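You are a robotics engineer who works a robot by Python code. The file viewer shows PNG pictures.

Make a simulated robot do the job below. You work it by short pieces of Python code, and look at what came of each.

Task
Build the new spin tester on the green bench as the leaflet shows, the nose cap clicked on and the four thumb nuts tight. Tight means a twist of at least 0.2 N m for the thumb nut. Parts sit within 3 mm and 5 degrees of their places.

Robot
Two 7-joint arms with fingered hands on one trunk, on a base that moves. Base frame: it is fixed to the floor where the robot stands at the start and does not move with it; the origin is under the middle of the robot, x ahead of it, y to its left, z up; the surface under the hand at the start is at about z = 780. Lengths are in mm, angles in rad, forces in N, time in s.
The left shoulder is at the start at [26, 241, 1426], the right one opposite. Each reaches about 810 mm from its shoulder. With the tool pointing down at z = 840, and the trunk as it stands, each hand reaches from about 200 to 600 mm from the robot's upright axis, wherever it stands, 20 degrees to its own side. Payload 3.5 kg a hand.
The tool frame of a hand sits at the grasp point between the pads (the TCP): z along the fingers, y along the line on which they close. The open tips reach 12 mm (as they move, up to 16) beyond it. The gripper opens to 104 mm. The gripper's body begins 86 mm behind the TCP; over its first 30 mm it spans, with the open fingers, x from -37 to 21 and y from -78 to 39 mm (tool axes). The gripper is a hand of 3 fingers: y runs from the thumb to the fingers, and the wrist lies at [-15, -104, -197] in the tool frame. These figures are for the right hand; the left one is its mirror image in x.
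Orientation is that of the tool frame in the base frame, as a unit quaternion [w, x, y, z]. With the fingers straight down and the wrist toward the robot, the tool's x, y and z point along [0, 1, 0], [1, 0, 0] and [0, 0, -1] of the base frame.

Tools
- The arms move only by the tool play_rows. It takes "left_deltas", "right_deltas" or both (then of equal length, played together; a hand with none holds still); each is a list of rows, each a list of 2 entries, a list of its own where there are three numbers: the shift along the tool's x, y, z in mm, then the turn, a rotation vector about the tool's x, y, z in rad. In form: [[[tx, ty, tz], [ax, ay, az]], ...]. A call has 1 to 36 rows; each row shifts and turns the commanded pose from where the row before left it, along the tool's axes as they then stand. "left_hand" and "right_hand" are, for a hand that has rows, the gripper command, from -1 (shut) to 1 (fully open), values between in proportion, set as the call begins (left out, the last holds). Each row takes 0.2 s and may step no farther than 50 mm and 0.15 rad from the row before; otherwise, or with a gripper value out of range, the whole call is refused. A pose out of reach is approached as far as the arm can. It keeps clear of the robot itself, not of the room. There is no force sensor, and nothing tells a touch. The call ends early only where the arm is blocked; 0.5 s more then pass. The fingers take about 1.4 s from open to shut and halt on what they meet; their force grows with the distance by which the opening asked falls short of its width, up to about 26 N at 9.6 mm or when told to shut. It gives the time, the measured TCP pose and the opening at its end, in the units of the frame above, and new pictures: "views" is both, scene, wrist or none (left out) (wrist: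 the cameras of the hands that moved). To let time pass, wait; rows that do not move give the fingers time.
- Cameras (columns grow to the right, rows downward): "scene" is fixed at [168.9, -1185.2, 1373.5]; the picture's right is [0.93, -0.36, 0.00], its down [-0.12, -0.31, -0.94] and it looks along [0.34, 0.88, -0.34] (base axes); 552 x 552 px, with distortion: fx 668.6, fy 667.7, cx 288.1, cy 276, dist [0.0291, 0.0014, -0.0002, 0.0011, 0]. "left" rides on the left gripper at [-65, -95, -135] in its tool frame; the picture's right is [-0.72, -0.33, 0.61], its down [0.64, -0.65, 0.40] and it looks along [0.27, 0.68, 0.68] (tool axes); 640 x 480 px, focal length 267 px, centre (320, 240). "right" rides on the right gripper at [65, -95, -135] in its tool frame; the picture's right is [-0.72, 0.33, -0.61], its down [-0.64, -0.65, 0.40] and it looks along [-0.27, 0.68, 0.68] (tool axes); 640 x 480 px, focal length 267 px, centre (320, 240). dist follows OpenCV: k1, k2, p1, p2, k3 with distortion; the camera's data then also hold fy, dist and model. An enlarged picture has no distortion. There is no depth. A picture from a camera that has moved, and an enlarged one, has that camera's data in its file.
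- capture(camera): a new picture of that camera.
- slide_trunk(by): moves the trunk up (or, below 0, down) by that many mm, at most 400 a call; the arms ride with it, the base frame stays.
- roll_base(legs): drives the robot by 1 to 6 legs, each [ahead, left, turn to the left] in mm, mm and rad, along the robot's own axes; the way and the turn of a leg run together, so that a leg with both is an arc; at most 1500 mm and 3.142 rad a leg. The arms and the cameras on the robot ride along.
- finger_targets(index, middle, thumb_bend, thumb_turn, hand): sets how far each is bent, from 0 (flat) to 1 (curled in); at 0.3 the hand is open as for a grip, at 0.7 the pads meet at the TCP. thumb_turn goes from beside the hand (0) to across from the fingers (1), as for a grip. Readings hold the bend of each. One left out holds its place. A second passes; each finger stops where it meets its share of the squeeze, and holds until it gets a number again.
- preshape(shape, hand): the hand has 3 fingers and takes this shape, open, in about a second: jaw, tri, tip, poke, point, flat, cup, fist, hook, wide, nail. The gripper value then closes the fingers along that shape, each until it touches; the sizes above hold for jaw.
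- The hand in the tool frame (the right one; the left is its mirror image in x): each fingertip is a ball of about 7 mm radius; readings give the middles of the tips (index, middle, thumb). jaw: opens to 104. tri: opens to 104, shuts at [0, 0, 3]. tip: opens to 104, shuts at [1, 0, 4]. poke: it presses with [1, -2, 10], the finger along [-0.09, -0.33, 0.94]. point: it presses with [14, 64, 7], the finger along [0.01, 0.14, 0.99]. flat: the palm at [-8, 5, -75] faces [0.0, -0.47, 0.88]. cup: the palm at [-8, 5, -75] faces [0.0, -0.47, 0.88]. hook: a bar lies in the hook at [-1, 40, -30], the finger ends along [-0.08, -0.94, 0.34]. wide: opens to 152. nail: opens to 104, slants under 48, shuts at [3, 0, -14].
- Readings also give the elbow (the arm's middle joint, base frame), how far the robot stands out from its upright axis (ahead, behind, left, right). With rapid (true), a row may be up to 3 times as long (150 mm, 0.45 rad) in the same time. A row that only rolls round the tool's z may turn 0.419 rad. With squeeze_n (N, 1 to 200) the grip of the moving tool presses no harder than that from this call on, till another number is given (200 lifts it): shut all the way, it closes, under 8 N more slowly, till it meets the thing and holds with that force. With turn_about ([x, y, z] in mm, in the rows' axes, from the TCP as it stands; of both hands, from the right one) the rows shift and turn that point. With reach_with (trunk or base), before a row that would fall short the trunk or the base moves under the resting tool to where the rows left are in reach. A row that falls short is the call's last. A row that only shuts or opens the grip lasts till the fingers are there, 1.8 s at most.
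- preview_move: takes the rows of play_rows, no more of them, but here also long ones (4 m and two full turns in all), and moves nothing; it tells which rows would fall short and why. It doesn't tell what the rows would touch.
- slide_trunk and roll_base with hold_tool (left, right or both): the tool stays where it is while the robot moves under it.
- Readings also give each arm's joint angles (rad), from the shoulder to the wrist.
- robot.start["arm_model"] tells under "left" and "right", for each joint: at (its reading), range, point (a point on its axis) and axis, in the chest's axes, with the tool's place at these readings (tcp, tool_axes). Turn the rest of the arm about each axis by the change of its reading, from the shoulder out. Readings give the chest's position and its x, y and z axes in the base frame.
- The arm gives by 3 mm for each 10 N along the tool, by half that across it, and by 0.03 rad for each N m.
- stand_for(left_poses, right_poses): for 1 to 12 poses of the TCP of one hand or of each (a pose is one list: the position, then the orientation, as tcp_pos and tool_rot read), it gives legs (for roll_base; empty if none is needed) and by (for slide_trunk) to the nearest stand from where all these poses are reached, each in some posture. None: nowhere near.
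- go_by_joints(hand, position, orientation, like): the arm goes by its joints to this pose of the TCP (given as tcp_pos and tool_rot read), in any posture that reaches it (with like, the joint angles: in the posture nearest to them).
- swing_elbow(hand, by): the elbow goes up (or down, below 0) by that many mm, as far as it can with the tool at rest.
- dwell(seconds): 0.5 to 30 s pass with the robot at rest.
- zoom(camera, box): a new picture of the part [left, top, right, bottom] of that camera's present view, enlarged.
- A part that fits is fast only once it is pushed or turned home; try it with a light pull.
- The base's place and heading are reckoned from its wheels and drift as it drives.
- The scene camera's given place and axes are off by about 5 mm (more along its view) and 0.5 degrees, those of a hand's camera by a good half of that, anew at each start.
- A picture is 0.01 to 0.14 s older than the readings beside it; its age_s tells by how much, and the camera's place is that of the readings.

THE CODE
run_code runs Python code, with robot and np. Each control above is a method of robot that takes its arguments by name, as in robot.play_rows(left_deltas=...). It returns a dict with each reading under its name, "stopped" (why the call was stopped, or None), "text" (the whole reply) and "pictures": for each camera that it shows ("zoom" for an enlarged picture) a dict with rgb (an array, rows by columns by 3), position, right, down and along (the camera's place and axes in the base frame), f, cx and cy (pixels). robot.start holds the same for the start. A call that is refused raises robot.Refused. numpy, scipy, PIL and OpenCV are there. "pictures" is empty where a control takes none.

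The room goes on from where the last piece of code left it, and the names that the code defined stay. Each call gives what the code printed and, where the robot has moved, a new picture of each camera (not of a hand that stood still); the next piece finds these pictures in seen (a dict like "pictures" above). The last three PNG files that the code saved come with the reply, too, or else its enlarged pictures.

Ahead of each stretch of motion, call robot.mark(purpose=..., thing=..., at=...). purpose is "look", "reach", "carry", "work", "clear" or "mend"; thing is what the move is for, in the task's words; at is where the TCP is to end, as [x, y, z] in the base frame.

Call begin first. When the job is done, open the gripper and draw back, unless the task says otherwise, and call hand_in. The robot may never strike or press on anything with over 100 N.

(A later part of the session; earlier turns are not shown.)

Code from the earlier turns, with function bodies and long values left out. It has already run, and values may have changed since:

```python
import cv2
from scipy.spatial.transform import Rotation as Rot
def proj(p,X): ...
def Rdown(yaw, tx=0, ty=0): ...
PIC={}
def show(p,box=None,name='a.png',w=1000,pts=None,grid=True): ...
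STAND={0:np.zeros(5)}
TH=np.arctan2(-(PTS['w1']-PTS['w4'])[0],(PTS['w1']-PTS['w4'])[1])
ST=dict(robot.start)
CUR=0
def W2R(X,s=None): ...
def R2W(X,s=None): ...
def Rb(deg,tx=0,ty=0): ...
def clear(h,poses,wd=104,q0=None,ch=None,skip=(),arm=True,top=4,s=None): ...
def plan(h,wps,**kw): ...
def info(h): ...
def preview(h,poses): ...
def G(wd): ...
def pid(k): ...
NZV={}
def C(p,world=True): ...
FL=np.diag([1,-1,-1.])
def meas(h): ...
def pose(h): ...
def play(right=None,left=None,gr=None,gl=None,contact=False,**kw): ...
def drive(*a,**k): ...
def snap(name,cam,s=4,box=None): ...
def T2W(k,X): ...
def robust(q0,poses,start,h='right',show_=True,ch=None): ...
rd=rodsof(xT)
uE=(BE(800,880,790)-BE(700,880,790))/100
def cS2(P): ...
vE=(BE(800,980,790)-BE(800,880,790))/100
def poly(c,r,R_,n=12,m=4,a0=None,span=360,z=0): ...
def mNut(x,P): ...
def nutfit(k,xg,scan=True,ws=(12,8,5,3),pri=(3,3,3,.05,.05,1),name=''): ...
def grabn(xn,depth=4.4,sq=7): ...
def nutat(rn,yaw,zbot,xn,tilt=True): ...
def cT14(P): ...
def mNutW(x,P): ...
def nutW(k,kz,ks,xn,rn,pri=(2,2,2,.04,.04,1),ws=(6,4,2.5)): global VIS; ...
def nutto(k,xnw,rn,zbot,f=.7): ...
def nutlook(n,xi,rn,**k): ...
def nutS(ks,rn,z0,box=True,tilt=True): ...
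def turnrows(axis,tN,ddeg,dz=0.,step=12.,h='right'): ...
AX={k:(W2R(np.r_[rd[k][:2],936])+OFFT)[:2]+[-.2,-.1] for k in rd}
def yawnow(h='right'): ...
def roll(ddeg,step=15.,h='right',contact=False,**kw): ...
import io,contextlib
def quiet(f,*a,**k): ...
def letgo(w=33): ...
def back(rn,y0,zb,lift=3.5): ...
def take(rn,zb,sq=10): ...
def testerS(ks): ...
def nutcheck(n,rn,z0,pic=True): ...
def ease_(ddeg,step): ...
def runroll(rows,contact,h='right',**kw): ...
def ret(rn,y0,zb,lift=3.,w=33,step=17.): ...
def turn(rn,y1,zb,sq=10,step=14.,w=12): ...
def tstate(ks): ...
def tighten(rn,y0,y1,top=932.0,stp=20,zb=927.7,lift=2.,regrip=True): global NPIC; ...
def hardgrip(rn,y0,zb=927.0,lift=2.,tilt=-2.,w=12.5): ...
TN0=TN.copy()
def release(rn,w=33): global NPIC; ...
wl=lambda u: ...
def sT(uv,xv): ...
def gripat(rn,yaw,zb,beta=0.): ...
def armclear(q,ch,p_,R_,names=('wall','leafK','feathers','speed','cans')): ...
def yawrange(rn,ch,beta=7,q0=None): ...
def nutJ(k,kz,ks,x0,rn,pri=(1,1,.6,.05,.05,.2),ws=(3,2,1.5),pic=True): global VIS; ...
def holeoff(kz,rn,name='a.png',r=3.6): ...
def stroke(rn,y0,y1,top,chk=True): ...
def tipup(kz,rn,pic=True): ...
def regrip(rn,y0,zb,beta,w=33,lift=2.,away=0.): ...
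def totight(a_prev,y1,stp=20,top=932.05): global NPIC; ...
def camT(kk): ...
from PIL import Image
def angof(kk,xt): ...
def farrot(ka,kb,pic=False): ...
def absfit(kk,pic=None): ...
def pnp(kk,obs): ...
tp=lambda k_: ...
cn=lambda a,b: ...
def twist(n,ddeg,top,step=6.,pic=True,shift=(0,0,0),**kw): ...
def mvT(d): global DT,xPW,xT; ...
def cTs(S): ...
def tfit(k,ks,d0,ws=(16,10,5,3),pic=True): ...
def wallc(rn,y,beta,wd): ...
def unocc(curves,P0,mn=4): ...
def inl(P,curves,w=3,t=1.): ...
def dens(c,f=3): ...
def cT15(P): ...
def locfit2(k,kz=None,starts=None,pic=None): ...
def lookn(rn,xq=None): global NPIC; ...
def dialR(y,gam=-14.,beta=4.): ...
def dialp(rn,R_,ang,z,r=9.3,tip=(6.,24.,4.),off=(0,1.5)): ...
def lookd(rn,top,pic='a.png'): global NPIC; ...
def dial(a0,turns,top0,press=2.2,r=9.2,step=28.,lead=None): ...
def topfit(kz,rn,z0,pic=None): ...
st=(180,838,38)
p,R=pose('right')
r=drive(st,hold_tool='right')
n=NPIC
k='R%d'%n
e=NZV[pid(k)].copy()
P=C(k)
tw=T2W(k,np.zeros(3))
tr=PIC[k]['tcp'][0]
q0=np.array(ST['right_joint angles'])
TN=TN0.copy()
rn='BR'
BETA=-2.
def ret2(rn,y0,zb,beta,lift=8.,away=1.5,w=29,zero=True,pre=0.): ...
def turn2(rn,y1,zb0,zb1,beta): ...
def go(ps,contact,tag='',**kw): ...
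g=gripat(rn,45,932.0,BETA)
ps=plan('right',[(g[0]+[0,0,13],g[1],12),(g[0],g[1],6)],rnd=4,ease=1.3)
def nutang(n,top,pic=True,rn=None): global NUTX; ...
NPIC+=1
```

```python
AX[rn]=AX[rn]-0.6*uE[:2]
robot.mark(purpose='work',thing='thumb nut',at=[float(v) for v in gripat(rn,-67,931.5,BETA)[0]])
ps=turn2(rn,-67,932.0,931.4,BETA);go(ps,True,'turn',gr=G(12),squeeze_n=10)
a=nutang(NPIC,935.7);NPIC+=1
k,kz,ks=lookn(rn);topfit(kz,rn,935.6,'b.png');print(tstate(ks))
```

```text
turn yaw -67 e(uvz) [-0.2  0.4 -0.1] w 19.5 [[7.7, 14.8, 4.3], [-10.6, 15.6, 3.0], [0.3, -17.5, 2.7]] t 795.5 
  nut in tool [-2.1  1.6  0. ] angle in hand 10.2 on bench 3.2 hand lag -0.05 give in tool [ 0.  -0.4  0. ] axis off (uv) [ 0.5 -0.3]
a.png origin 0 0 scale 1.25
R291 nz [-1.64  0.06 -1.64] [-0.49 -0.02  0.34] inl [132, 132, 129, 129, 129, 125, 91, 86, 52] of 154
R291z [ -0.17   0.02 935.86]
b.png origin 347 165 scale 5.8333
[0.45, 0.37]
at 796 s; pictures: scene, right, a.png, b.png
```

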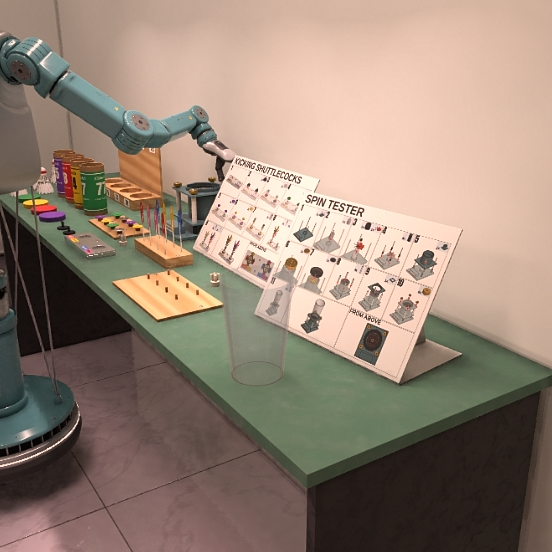

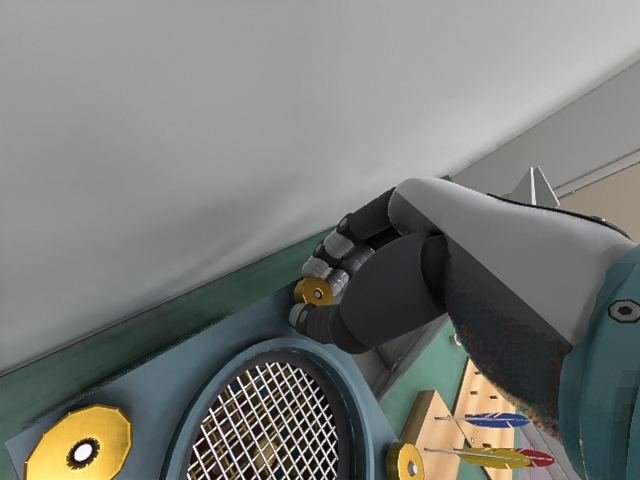

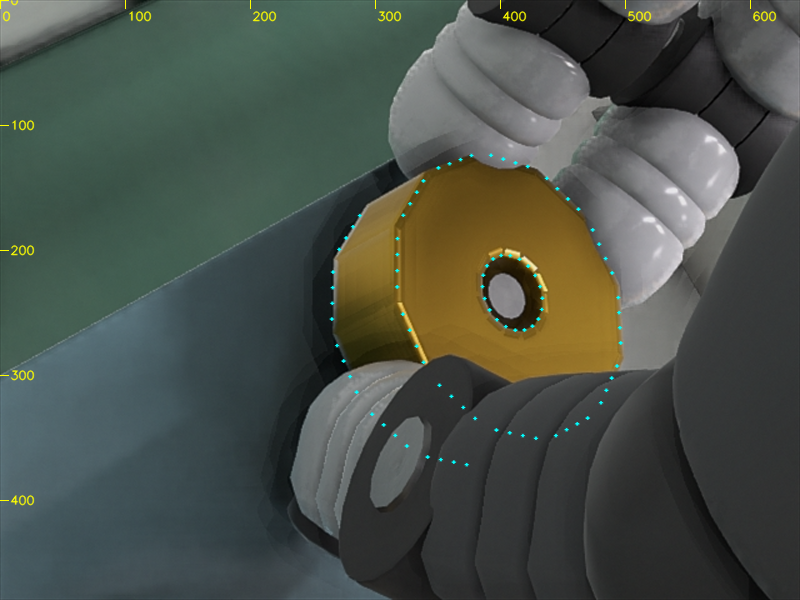

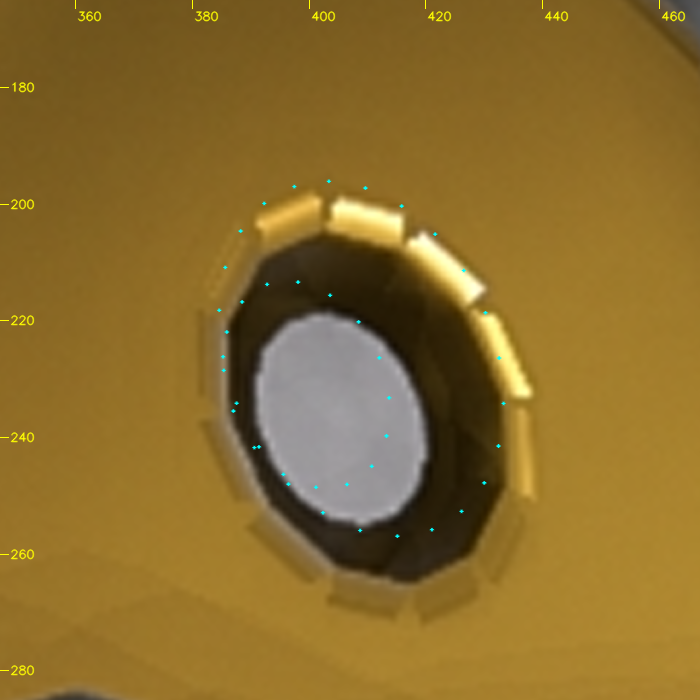

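```python
def strokes(rn,n,top,y0,y1,beta,zmin,depth=3.9,**kw):
    for i in range(n):
        d=(y0-y1)/360;zb=max(top-depth,zmin)
        if not go(ret2(rn,y0,zb,beta,**kw),False,'ret ',gr=G(30)):break
        if not go(turn2(rn,y1,zb,max(top-d-depth,zmin),beta),True,'turn',gr=G(12),squeeze_n=10):break
        top-=d
    return top
ps=ret2(rn,45,931.7,BETA);clear('right',ps,wd=28,top=4,skip=('rodBR',));print(len(ps))
top=strokes(rn,2,935.6,45,-67,BETA,929.4);print(top)
a=nutang(NPIC,top);NPIC+=1;snap('Sx','scene',6,box=[150,130,242,222]);print(tstate('Sx'))
```

```text
right clear: [('tcollar', 0, 'finger', 0), ('nBR', 0, 'finger', 7), ('top', 5, 'finger', 0), ('wall', 11, 'finger', 11)] ('ikerr 0.1', 'q', [0.08, 1.17, -0.03, 1.13, 1.67, -0.85, -0.77], 'elbow', [556.0, 478.0, 1187.0])
18
ret  yaw 45 e(uvz) [ 0.3  0.  -0.2] w 30.2 [[6.5, 21.7, 3.6], [-10.7, 22.0, 4.0], [-0.1, -22.6, 2.9]] t 800.3 
turn yaw -67 e(uvz) [ 1.7  0.8 -0.2] w 17.1 [[6.5, 13.4, 3.8], [-10.9, 16.5, 3.8], [0.2, -17.6, 3.1]] t 804.7 
ret  yaw 45 e(uvz) [ 0.3 -0.9  0.6] w 28.7 [[6.2, 22.4, 4.7], [-11.8, 20.9, 4.0], [-0.3, -22.3, 3.2]] t 809.5 
turn yaw -67 e(uvz) [-0.3  0.   0.7] w 17.2 [[5.4, 15.8, 4.6], [-10.7, 15.7, 4.2], [0.2, -16.9, 3.0]] t 813.7 
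934.9777777777778
  nut in tool [-1.4  1.6  1.1] angle in hand 3.2 on bench 26.2 hand lag -0.04 give in tool [-0.3 -0.1 -0.7] axis off (uv) [ 1.2 -0.2]
a.png origin 0 0 scale 1.25
[0.47, 0.43]
at 814 s; pictures: scene, a.png
```

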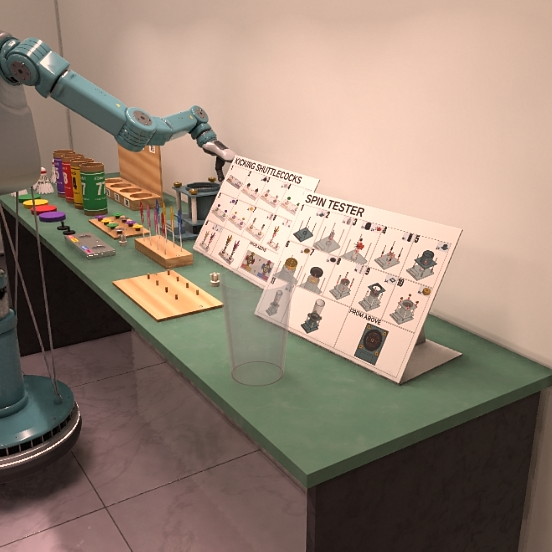

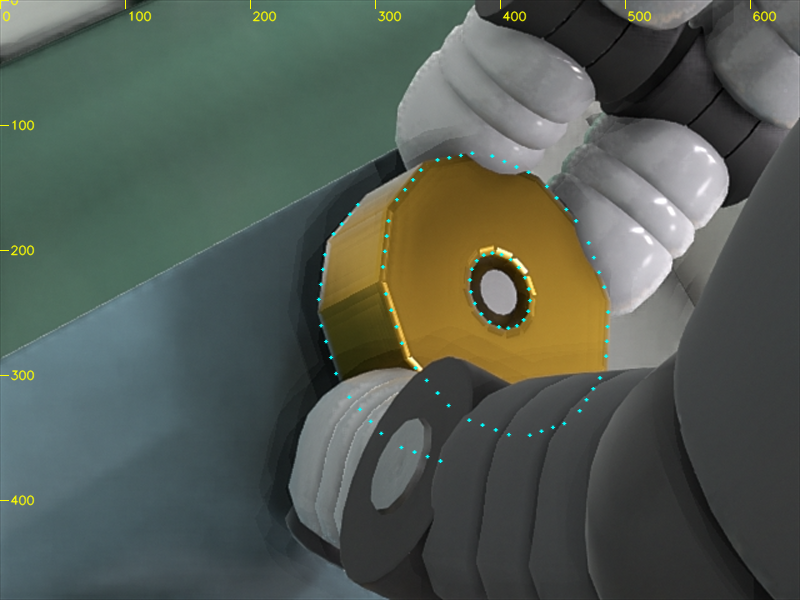

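```python
def strokes(rn,n,top,y0,y1,beta,zmin,depth=3.9,w=30,**kw):
    for i in range(n):
        d=(y0-y1)/360;zb=max(top-depth,zmin)
        if not go(ret2(rn,y0,zb,beta,**kw),False,'ret ',gr=G(w)):break
        if not go(turn2(rn,y1,zb,max(top-d-depth,zmin),beta),True,'turn',gr=G(12),squeeze_n=10):break
        top-=d
    return top
top=strokes(rn,5,934.95,45,-68,BETA,929.7,depth=3.7,w=28.5);print(top)
a=nutang(NPIC,top);NPIC+=1;snap('Sx','scene',6,box=[150,130,242,222]);print(tstate('Sx'))
```

```text
ret  yaw 45 e(uvz) [-0.7 -1.  -1.1] w 28.2 [[5.7, 21.6, 4.5], [-11.0, 21.7, 3.9], [0.8, -23.2, 3.1]] t 818.5 
turn yaw -68 e(uvz) [ 0.9 -0.2  0.2] w 19.6 [[5.9, 15.9, 4.6], [-11.2, 16.8, 3.6], [0.9, -15.6, 1.4]] t 822.8 
ret  yaw 45 e(uvz) [-0.5 -0.4 -0.1] w 28.5 [[7.7, 20.2, 3.7], [-11.1, 20.6, 3.9], [-0.3, -21.7, 3.7]] t 827.4 
turn yaw -68 e(uvz) [ 1.2  0.3 -0.1] w 18.9 [[5.8, 15.7, 4.2], [-10.7, 15.9, 3.9], [1.2, -16.7, 3.4]] t 831.6 
ret  yaw 45 e(uvz) [ 0.8 -0.6 -0.3] w 27.6 [[7.1, 21.3, 4.9], [-12.2, 22.4, 4.5], [-0.7, -22.3, 2.8]] t 836.5 
turn yaw -68 e(uvz) [-0.4  0.5 -0.1] w 18.5 [[6.5, 15.7, 3.6], [-10.7, 15.6, 3.8], [1.0, -16.5, 2.6]] t 840.9 
ret  yaw 45 e(uvz) [-0.2  0.4  0.8] w 27.6 [[6.4, 21.2, 3.9], [-10.9, 21.1, 4.2], [0.5, -22.8, 3.0]] t 845.9 
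turn yaw -68 e(uvz) [0.9 0.6 1.4] w 16.2 [[7.4, 13.7, 4.1], [-11.7, 15.9, 4.7], [1.0, -16.5, 2.9]] t 850.2 
ret  yaw 45 e(uvz) [-0.1 -1.6  0.8] w 27.0 [[5.4, 21.8, 4.0], [-10.8, 21.0, 4.0], [0.1, -22.0, 3.2]] t 855.0 
turn yaw -68 e(uvz) [0.8 0.8 0.2] w 18.0 [[5.6, 14.3, 4.9], [-11.3, 15.7, 3.7], [0.6, -17.8, 1.6]] t 859.2 
933.3805555555557
  nut in tool [-2.8  2.6  3.1] angle in hand 22.7 on bench 14.8 hand lag 0.10 give in tool [ 1.  -0.4 -0.3] axis off (uv) [ 0.4 -1.7]
a.png origin 0 0 scale 1.25
[0.5, 0.6]
at 859 s; pictures: scene, a.png
```

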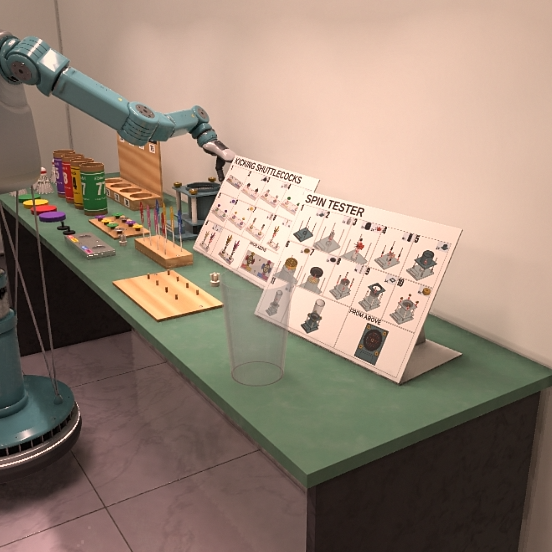

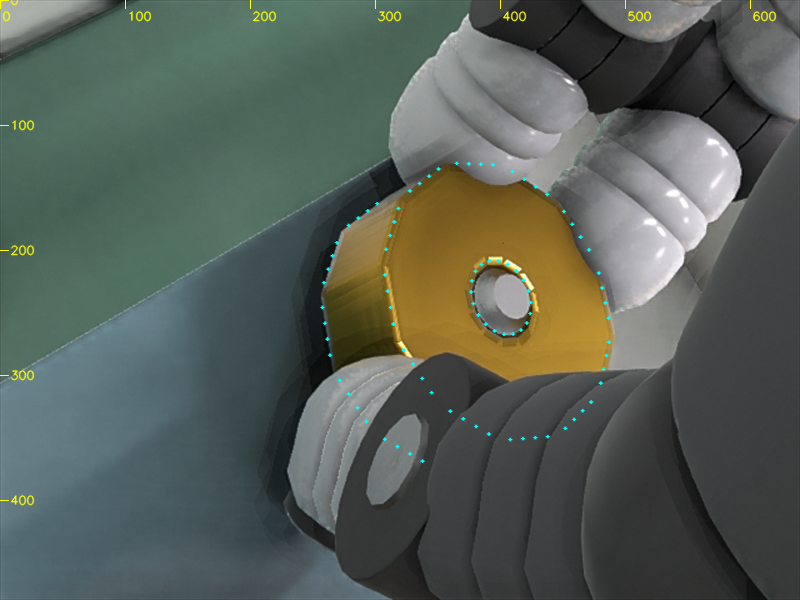

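```python
top=strokes(rn,3,933.4,45,-68,BETA,929.4,depth=3.7,w=28.5);print(top)
a=nutang(NPIC,top);NPIC+=1;snap('Sx','scene',6,box=[150,130,242,222]);print(tstate('Sx'))
def tipimg(keys):
    out=[]
    for kk in keys:
        im=PIC[kk]['rgb'];g=cv2.GaussianBlur(im.astype(np.float32),(0,0),5);m=(g[...,2]-.6*g[...,0])[190:280,370:450];y_,x_=np.unravel_index(m.argmax(),m.shape);y_+=190;x_+=370
        o=cv2.resize(im[y_-45:y_+45,x_-55:x_+35],None,fx=4,fy=4,interpolation=cv2.INTER_CUBIC);cv2.putText(o,kk,(5,20),0,.7,(0,255,255),2);out.append(o)
    Image.fromarray(np.hstack(out)).save('b.png')
tipimg(['R247z','R250z','R256z','R%dz'%(NPIC-1)])
```

```text
ret  yaw 45 e(uvz) [ 0.  -0.6  1.5] w 28.9 [[6.0, 20.9, 4.2], [-10.3, 22.2, 4.3], [-0.2, -21.5, 2.7]] t 864.0 
turn yaw -68 e(uvz) [0.4 0.9 0.7] w 19.4 [[7.1, 15.0, 4.0], [-10.4, 16.8, 2.4], [0.5, -16.0, 3.2]] t 868.2 
ret  yaw 45 e(uvz) [-0.5  0.5 -0.1] w 28.2 [[5.9, 21.4, 4.0], [-10.2, 21.7, 3.9], [0.0, -22.4, 2.3]] t 873.0 
turn yaw -68 e(uvz) [ 0.7  0.7 -0.4] w 20.6 [[6.5, 16.1, 2.8], [-11.0, 17.1, 3.8], [0.2, -16.4, 2.8]] t 877.3 
ret  yaw 45 e(uvz) [-0.8 -0.3 -0.3] w 29.5 [[6.2, 20.7, 3.6], [-11.5, 20.4, 3.8], [0.1, -21.9, 2.9]] t 882.0 
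turn yaw -68 e(uvz) [ 0.5  0.3 -0. ] w 19.0 [[6.2, 16.1, 3.0], [-10.6, 16.6, 4.1], [1.1, -15.4, 2.8]] t 886.2 
932.4583333333334
  nut in tool [-2.8  2.7  3.1] angle in hand 21.3 on bench 13.7 hand lag 0.38 give in tool [ 0.6 -0.1  0. ] axis off (uv) [ 0.3 -1.8]
a.png origin 0 0 scale 1.25
[0.48, 0.64]
at 886 s; pictures: scene, a.png, b.png
```

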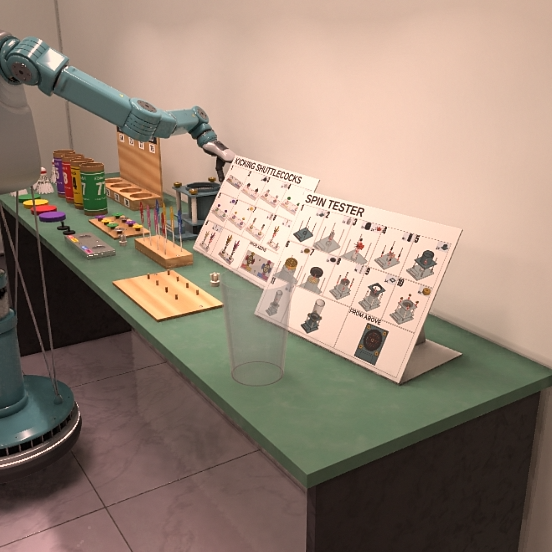

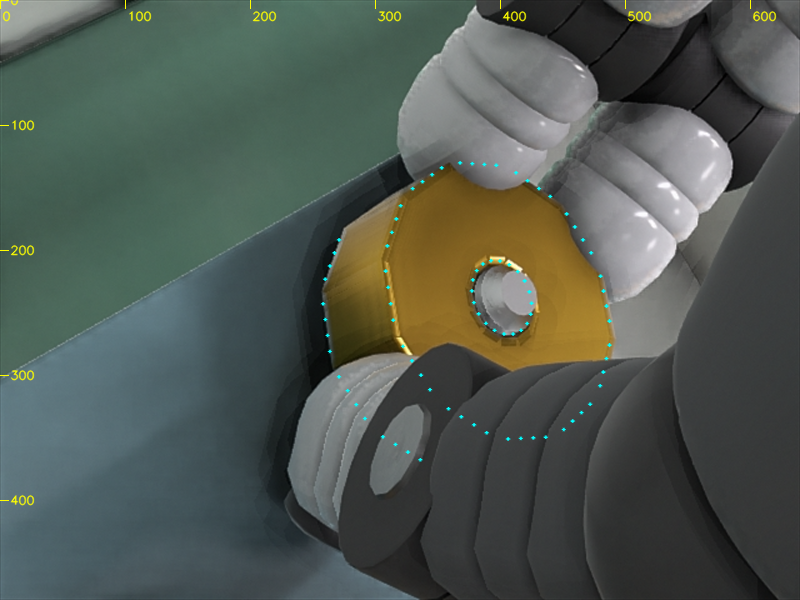

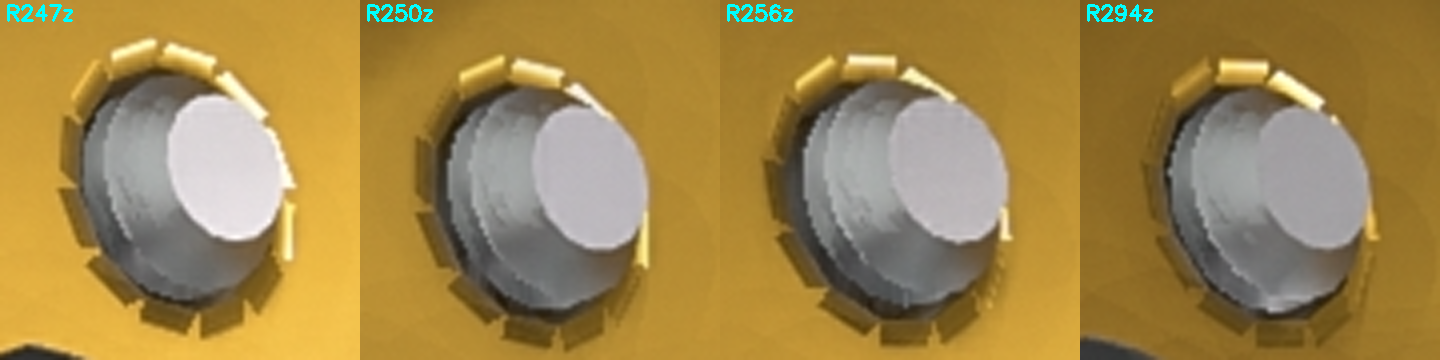

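```python
go(ret2(rn,45,929.0,BETA),False,'ret ',gr=G(28.5))
a0=nutang(NPIC,932.4,False);NPIC+=1
go(turn2(rn,-68,929.0,928.9,BETA),True,'turn',gr=G(8),squeeze_n=14)
a=nutang(NPIC,932.15);NPIC+=1;snap('Sx','scene',6,box=[150,130,242,222]);print(tstate('Sx'),'slip (mod 30)',(a-(a0-113)+5)%30-5)
tipimg(['R250z','R256z','R294z','R%dz'%(NPIC-1)])
```

```text
ret  yaw 45 e(uvz) [ 0.1 -0.6 -0.7] w 28.7 [[6.5, 20.9, 3.8], [-11.3, 20.8, 3.7], [-0.1, -21.2, 3.1]] t 890.9 
  nut in tool [-1.8  2.8  0.3] angle in hand 26.9 on bench 11.8 hand lag -0.01 give in tool [-0.1 -0.1  0.1] axis off (uv) [0.8 1.2]
turn yaw -68 e(uvz) [0.2 0.1 0.9] w 17.5 [[7.2, 15.2, 4.2], [-10.9, 16.0, 3.5], [0.4, -15.8, 3.2]] t 895.1 
  nut in tool [-1.9  2.1  2.6] angle in hand 24.4 on bench 16.6 hand lag 0.22 give in tool [ 0.3  0.  -0.9] axis off (uv) [ 1.  -0.9]
a.png origin 0 0 scale 1.25
[0.59, 0.6] slip (mod 30) -2.250373394460084
at 895 s; pictures: scene, a.png, b.png
```

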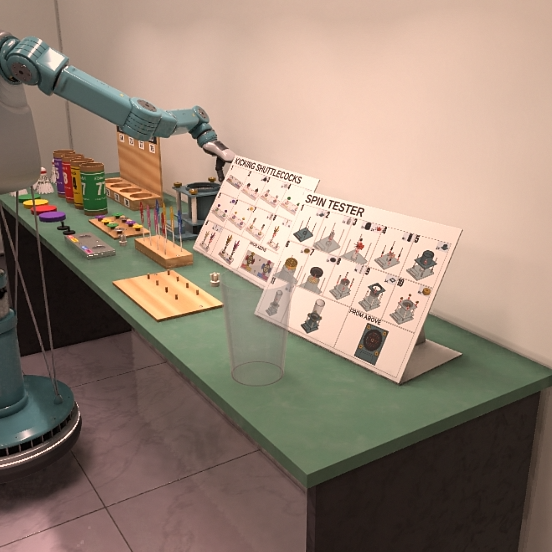

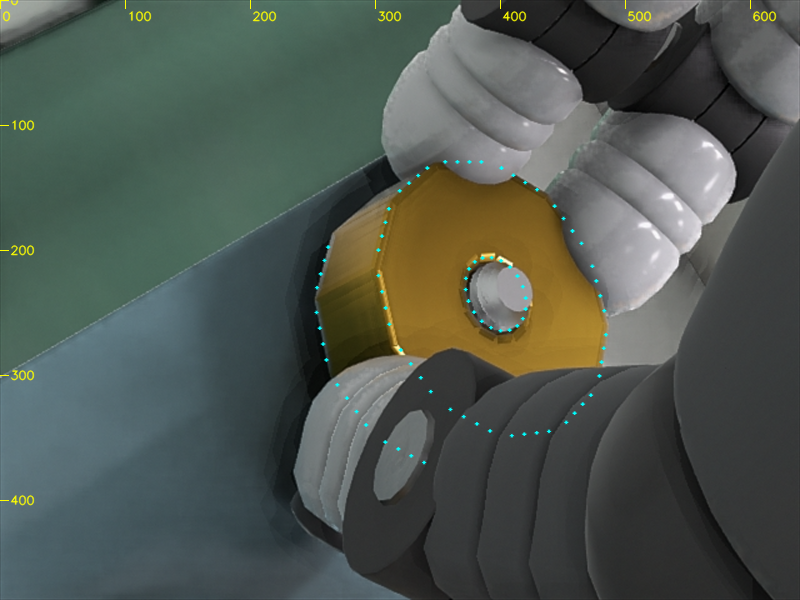

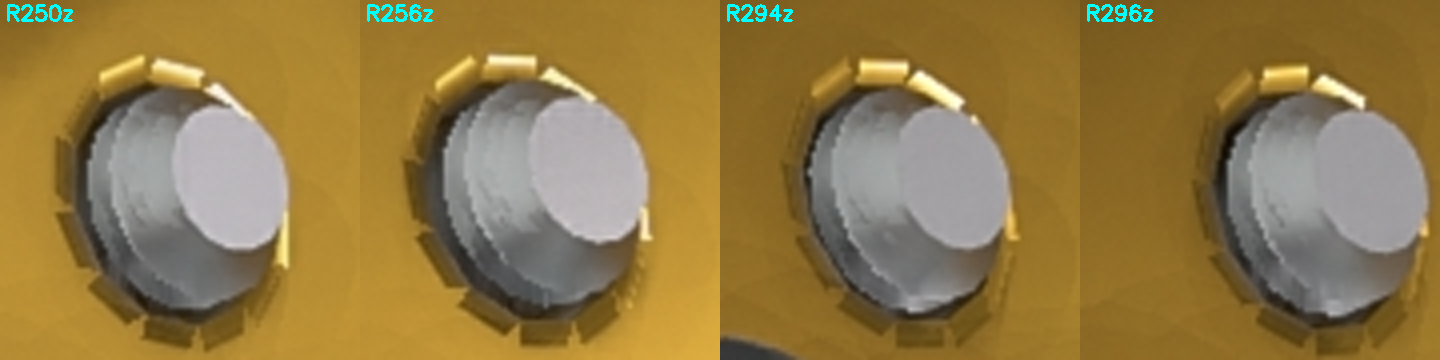

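```python
TN=np.array([-1.2,0.9,0.])
go(ret2(rn,42,927.2,BETA,pre=5.,lift=9),False,'ret ',gr=G(29))
a0=nutang(NPIC,932.1);NPIC+=1
```

```text
ret  yaw 42 e(uvz) [-1.3 -1.3  1. ] w 28.4 [[6.9, 22.5, 5.0], [-10.6, 22.1, 4.3], [0.8, -21.9, 2.7]] t 900.5 
  nut in tool [-1.9  3.  -0.2] angle in hand 5.2 on bench 17.5 hand lag 0.05 give in tool [-0.  -0.4 -0.2] axis off (uv) [ 0.9 -0.1]
a.png origin 0 0 scale 1.25
at 901 s; pictures: scene, right, a.png
```

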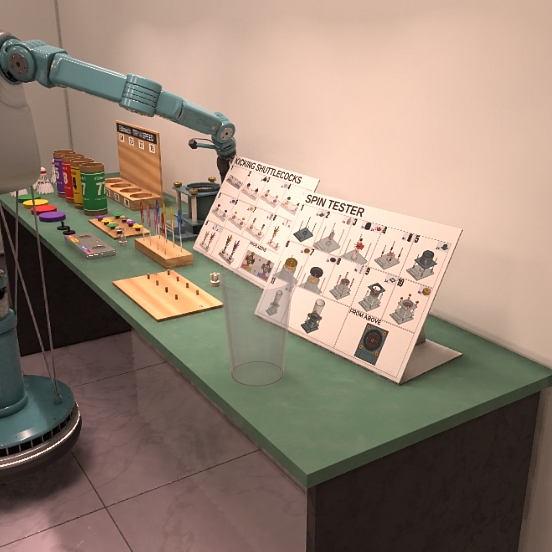

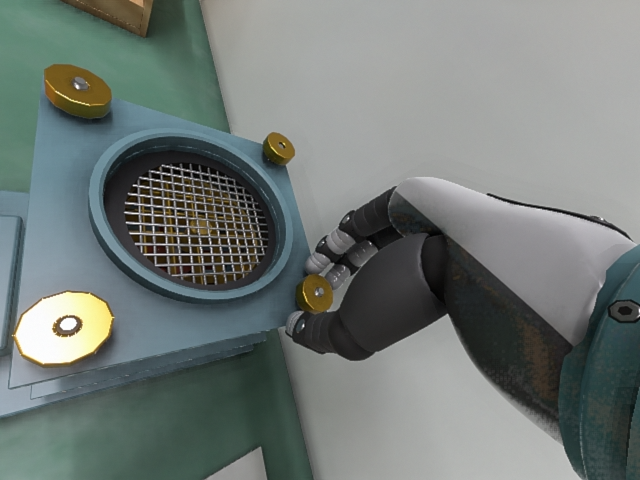

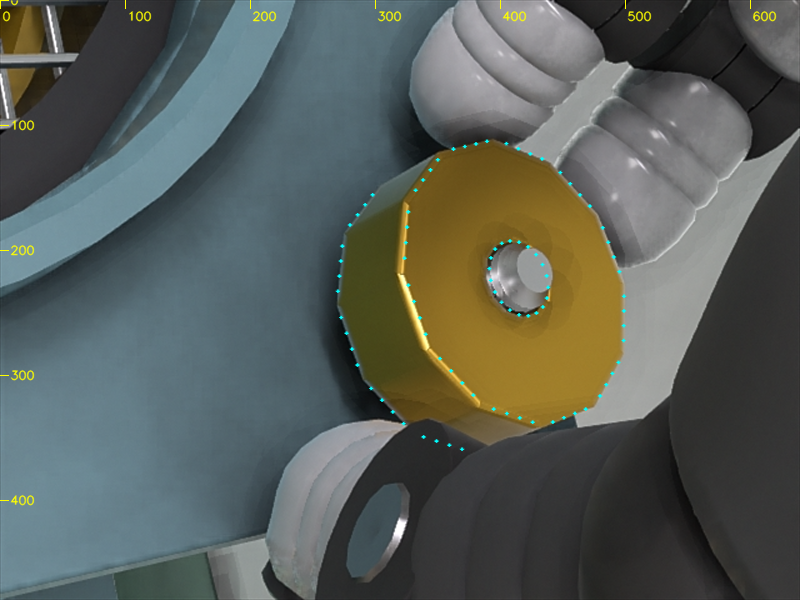

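```python
runroll([([-0.4,1.1,0.8],[0,0,0])],True);TN=np.array([-1.2,1.2,0.])
runroll([([0,0,0],[0,0,0])],True,right_hand=-1.,squeeze_n=200);print(ST['right_width'],ST['right_fingertips'])
a0=nutang(NPIC,932.05,False);NPIC+=1
a1=twist(NPIC,-18,932.05,step=8);NPIC+=1;print('nut turned',(a0-a1+5)%30-5)
```

```text
18.3 [[6.1, 15.2, 3.7], [-11.3, 15.6, 3.7], [0.9, -16.4, 2.2]]
  nut in tool [-1.9  1.9  0.4] angle in hand 5.3 on bench 17.6 hand lag 0.09 give in tool [1.  0.9 0.2] axis off (uv) [ 1.2 -0.3]
 yaw 24.2 e(uv) 0.3 1.6 1.5 er [ 0.27 -0.29 -0.02] w 17.0 [[4.7, 14.4, 3.7], [-12.1, 15.6, 2.6], [-0.2, -15.7, 2.3]]
  nut in tool [-2.3  1.3  0.2] angle in hand 5.9 on bench 0.1 hand lag -0.02 give in tool [ 1.4  1.  -1.5] axis off (uv) [ 0.9 -1.3]
a.png origin 0 0 scale 1.25
  tester [0.61, 0.61]
nut turned 17.47949763483302
at 904 s; pictures: scene, right, a.png
```

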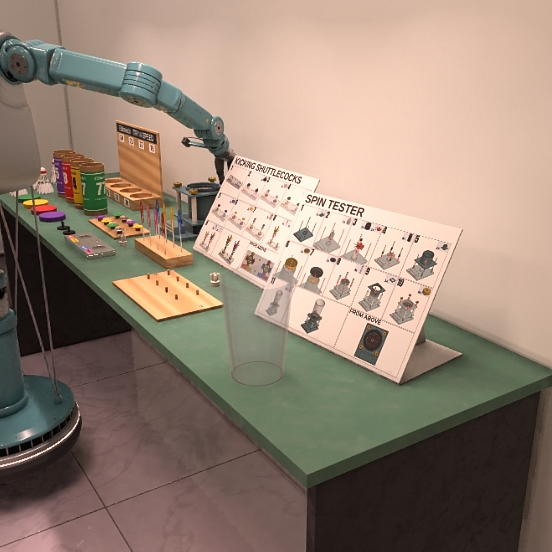

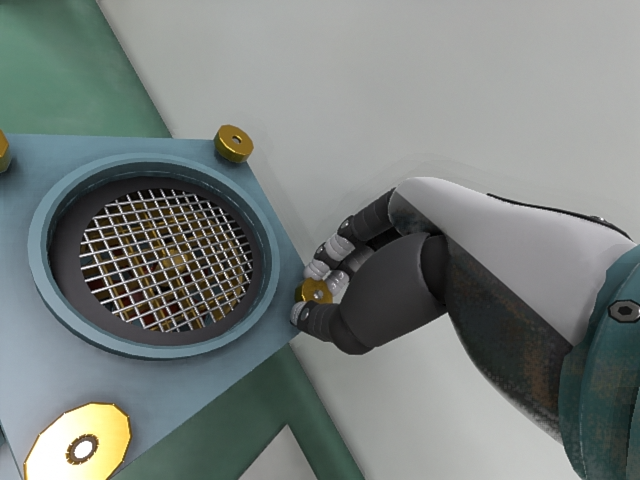

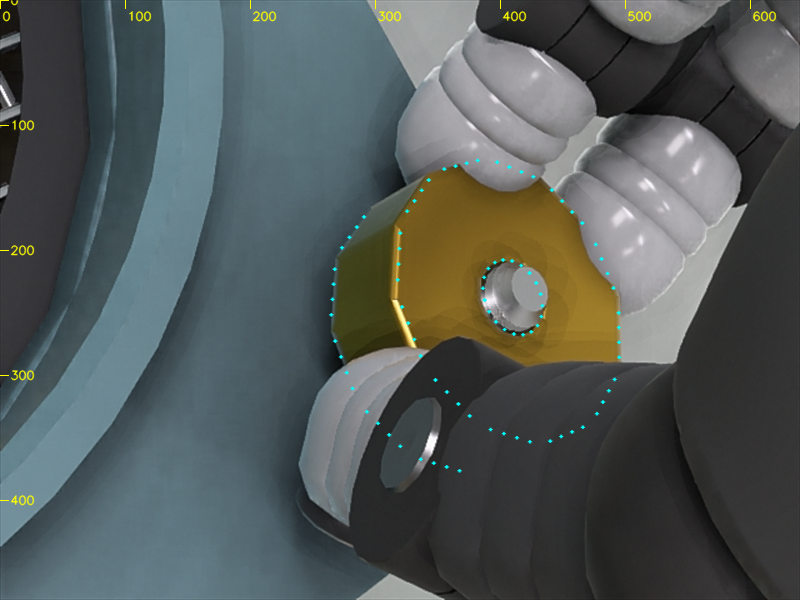

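```python
def totight(a_prev,y1,stp=18,top=932.05):
    global NPIC
    while yawnow()-y1>5:
        s=min(stp,yawnow()-y1);a=twist(NPIC,-s,top,step=9,pic=True);NPIC+=1
        d=(a_prev-a+5)%30-5;print('  nut turned %.1f of %.0f'%(d,s));a_prev=a
        if d<s-6:return a,s-d
    return a_prev,0
a1,over=totight(a1,-14,stp=19)
```

```text
yaw 5.2 e(uv) 0.2 2.5 0.9 er [ 0.29 -0.04 -0.01] w 16.9 [[6.7, 13.4, 4.1], [-12.0, 15.3, 4.4], [-1.0, -16.3, 2.4]]
  nut in tool [-2.8  1.  -0.2] angle in hand 13.4 on bench 18.6 hand lag -0.02 give in tool [ 2.5  0.5 -0.8] axis off (uv) [ 0.2 -2. ]
a.png origin 0 0 scale 1.25
  tester [0.62, 0.61]
  nut turned 11.5 of 19
at 905 s; pictures: scene, right, a.png
```

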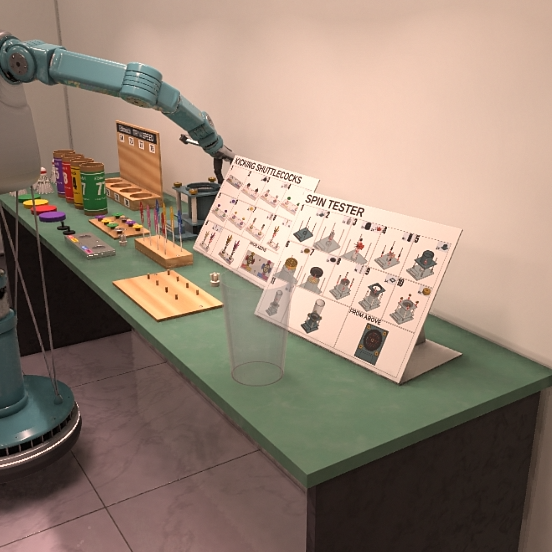

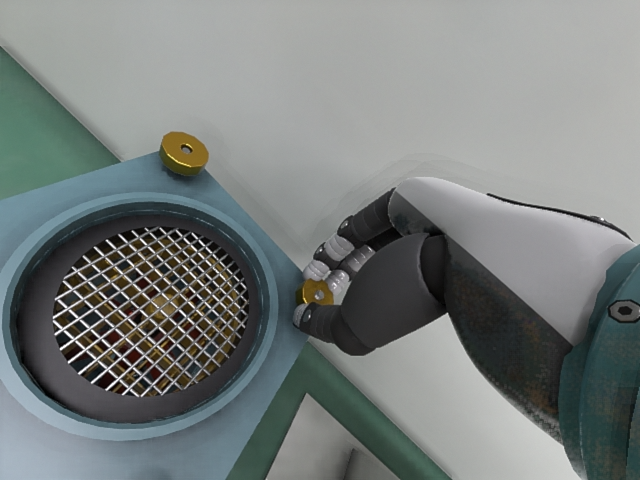

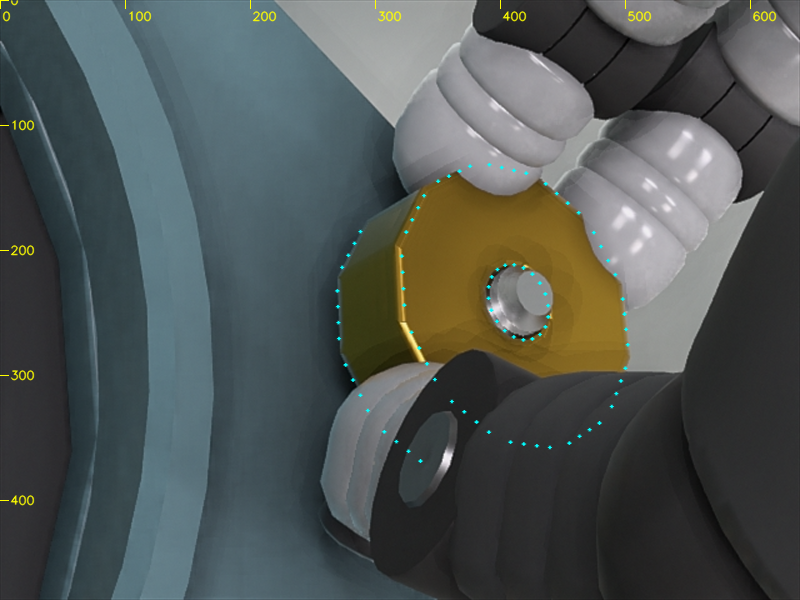

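```python
a2=twist(NPIC,-18,932.05,step=8);NPIC+=1;print('nut turned',(a1-a2+5)%30-5)
```

```text
yaw -12.8 e(uv) 1.9 2.7 1.5 er [ 0.12 -0.18  0.45] w 16.8 [[6.7, 13.4, 4.1], [-12.0, 15.3, 4.4], [-3.2, -15.7, 1.8]]
  nut in tool [-3.   1.4  0.1] angle in hand 17.0 on bench 4.7 hand lag 0.45 give in tool [ 3.   1.4 -1.4] axis off (uv) [ 0.1 -2.1]
a.png origin 0 0 scale 1.25
  tester [0.62, 0.61]
nut turned 13.934998605259949
at 906 s; pictures: scene, right, a.png
```

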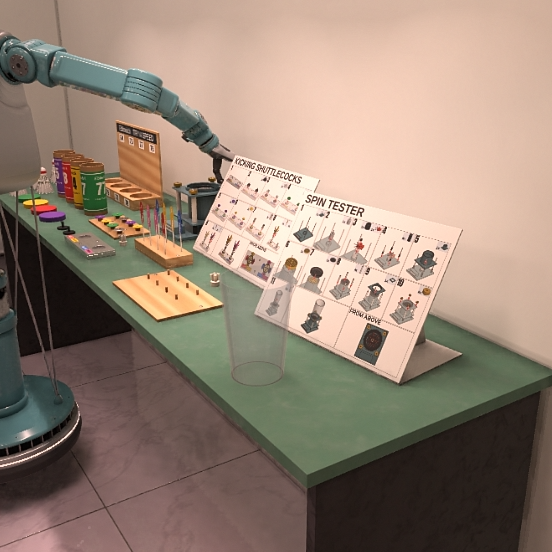

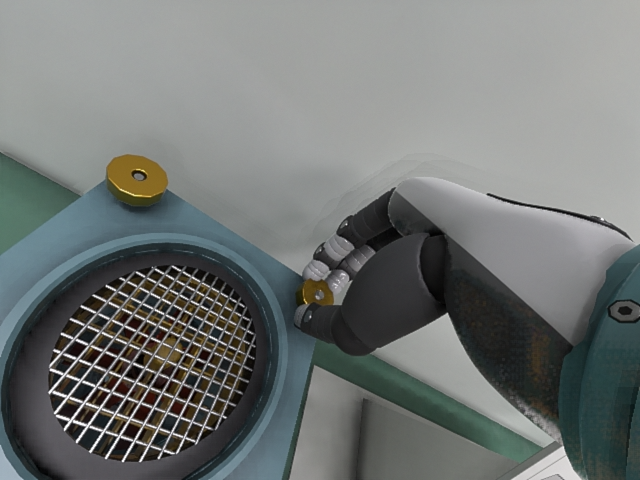

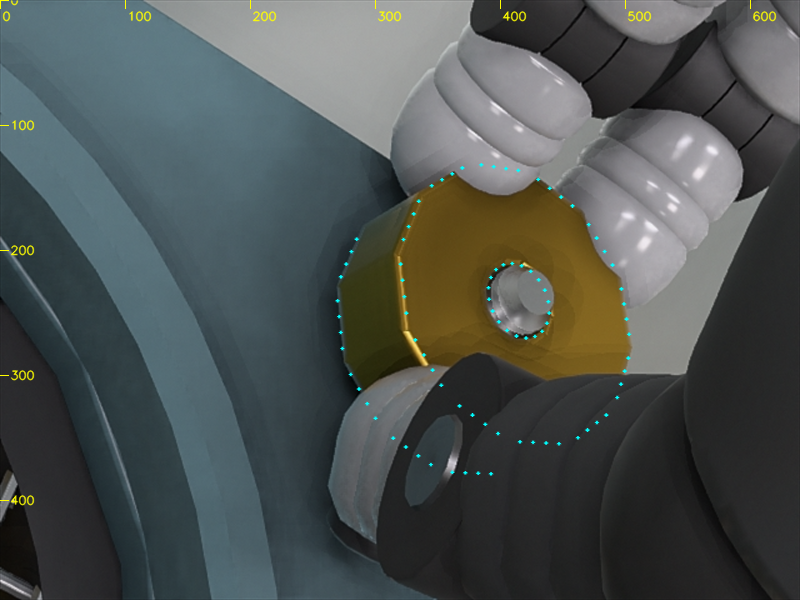

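```python
a3=twist(NPIC,-9,932.05,step=6);NPIC+=1;print('nut turned',(a2-a3+5)%30-5)
```

```text
yaw -21.8 e(uv) 1.1 2.1 1.8 er [ 0.23 -0.44  0.31] w 16.8 [[6.7, 13.4, 4.1], [-11.9, 15.3, 2.8], [-1.2, -15.7, 1.5]]
  nut in tool [-2.8  1.4  0.4] angle in hand 16.1 on bench 24.7 hand lag 0.30 give in tool [ 2.4  0.3 -1.7] axis off (uv) [-0.1 -1.9]
a.png origin 0 0 scale 1.25
  tester [0.62, 0.6]
nut turned 10.044626937810023
at 906 s; pictures: scene, right, a.png
```

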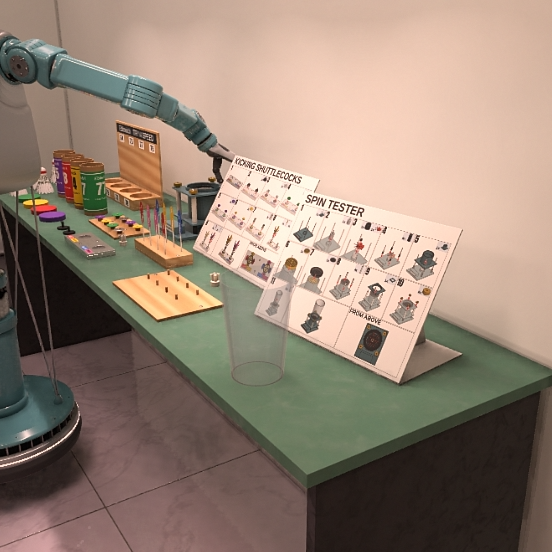

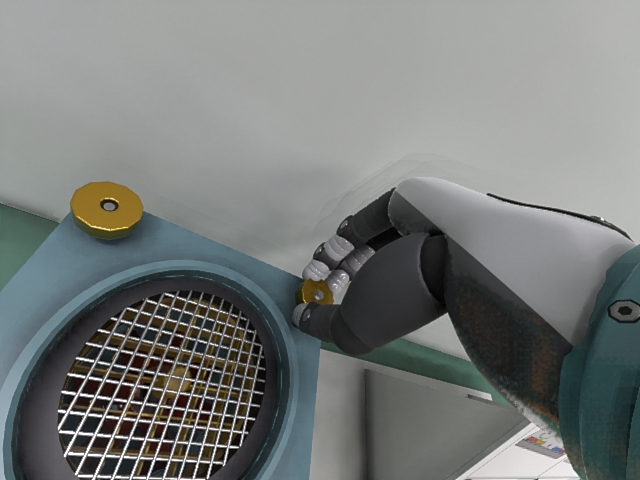

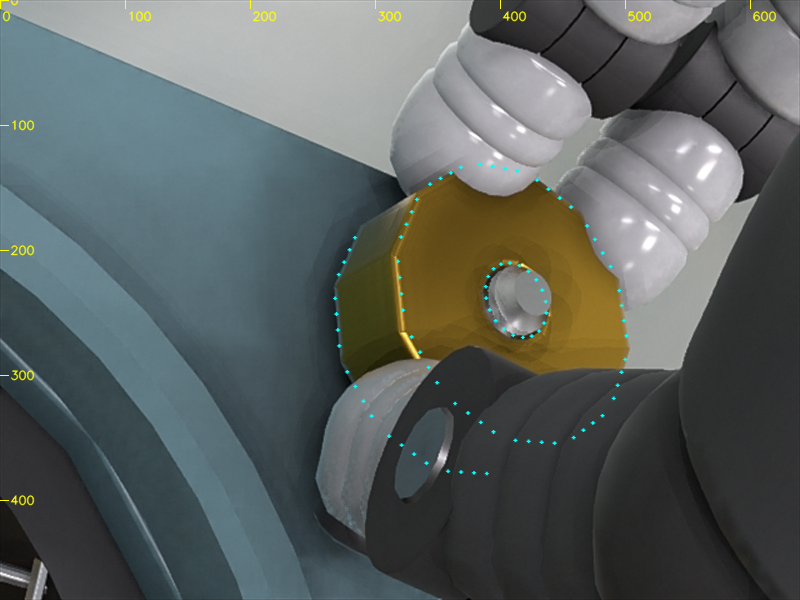

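```python
a4=twist(NPIC,-15,932.05,step=8);NPIC+=1;print('nut turned',(a3-a4+5)%30-5)
```

```text
yaw -36.7 e(uv) 1.6 3.5 0.9 er [ 0.35 -0.31  0.45] w 16.8 [[6.7, 13.4, 4.1], [-11.9, 15.3, 2.8], [-1.8, -15.4, 1.9]]
  nut in tool [-2.8  1.2 -0.4] angle in hand 20.5 on bench 14.2 hand lag 0.44 give in tool [ 3.8 -0.6 -0.8] axis off (uv) [-0.7 -1.7]
a.png origin 0 0 scale 1.25
  tester [0.62, 0.6]
nut turned 10.465852519111479
at 907 s; pictures: scene, right, a.png
```

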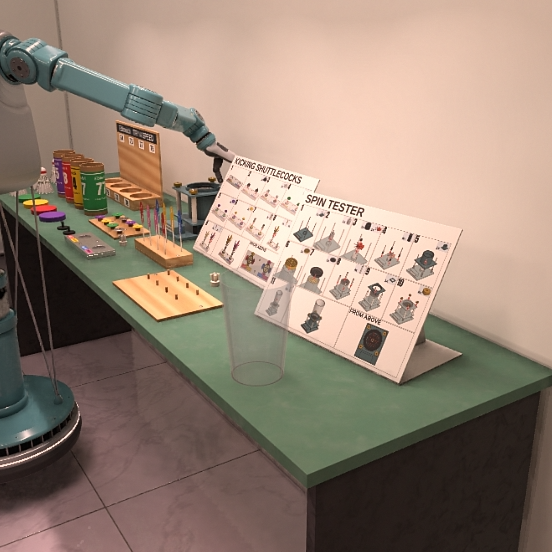

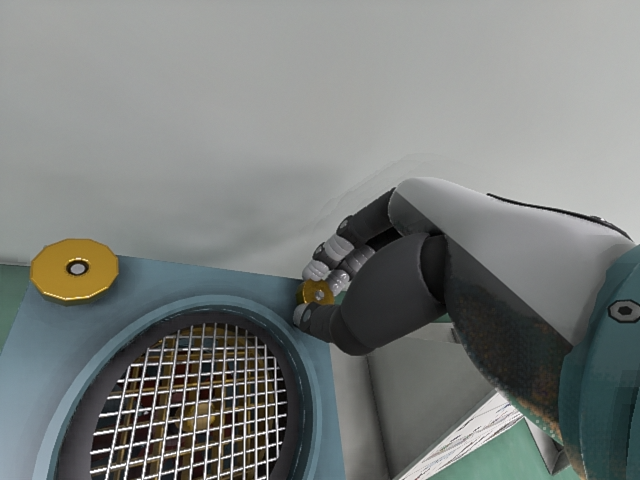

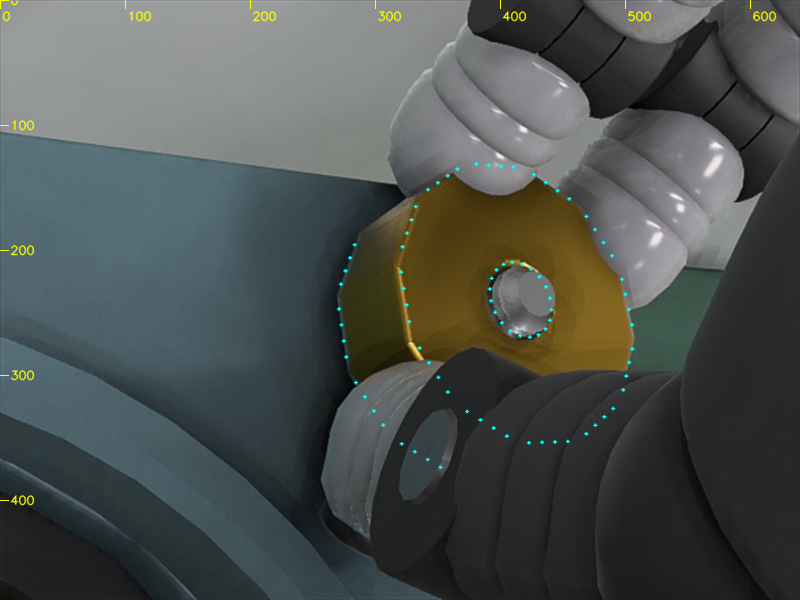

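```python
TN=np.array([-2.0,1.2,0.])
a5=twist(NPIC,-12,932.05,step=7);NPIC+=1;print('nut turned',(a4-a5+5)%30-5)
```

```text
yaw -48.7 e(uv) 1.7 2.8 1.5 er [ 0.18 -0.47  0.37] w 16.5 [[5.7, 13.1, 3.7], [-11.9, 15.3, 2.8], [-1.8, -15.4, 1.9]]
  nut in tool [-3.4  1.7  0.1] angle in hand 25.2 on bench 6.8 hand lag 0.37 give in tool [ 3.2 -0.8 -1.3] axis off (uv) [-0.9 -2.3]
a.png origin 0 0 scale 1.25
  tester [0.62, 0.6]
nut turned 7.409508728115856
at 908 s; pictures: scene, right, a.png
```

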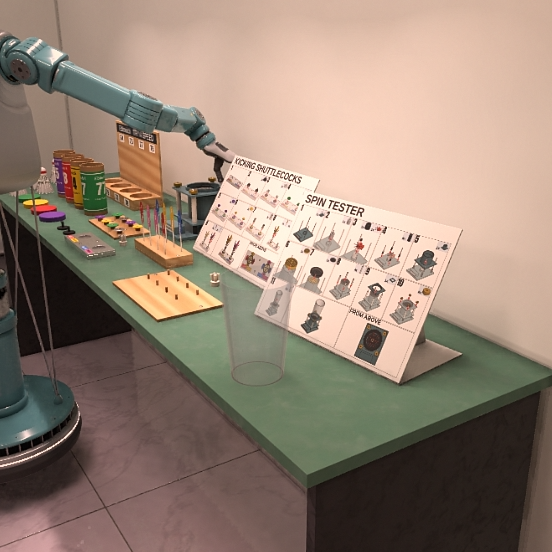

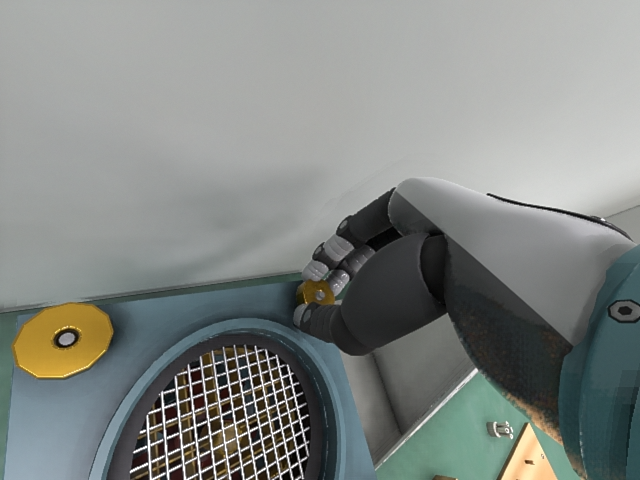

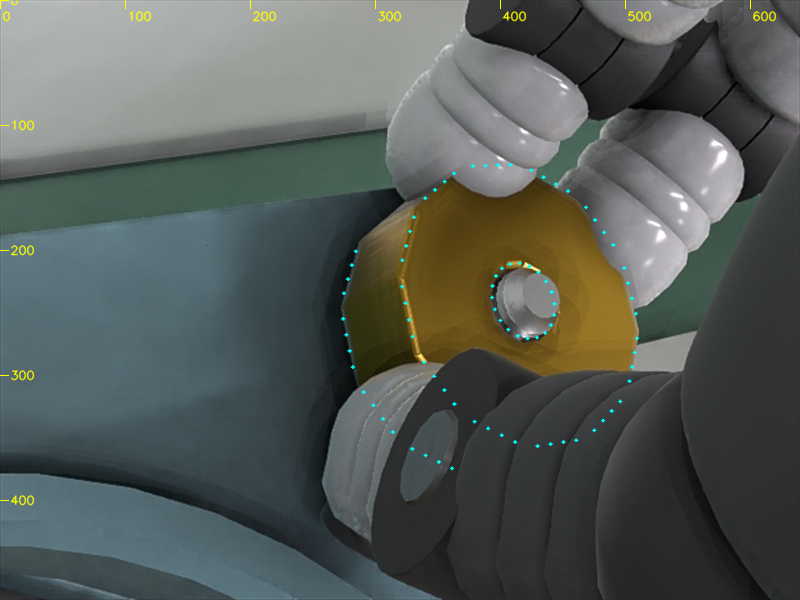

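```python
a6=twist(NPIC,-10,932.05,step=7,shift=(-0.7,0,0));NPIC+=1;print('nut turned',(a5-a6+5)%30-5)
```

```text
yaw -58.7 e(uv) 1.7 2.7 0.5 er [ 0.25 -0.16  0.51] w 16.9 [[8.9, 13.1, 3.6], [-11.9, 15.3, 2.8], [-2.2, -15.2, 2.4]]
  nut in tool [-2.1  2.3 -0.5] angle in hand 1.2 on bench 3.0 hand lag 0.51 give in tool [ 2.9 -1.3 -0.4] axis off (uv) [-0.2 -2.4]
a.png origin 0 0 scale 1.25
  tester [0.61, 0.59]
nut turned 3.8262223125107795
at 909 s; pictures: scene, right, a.png
```

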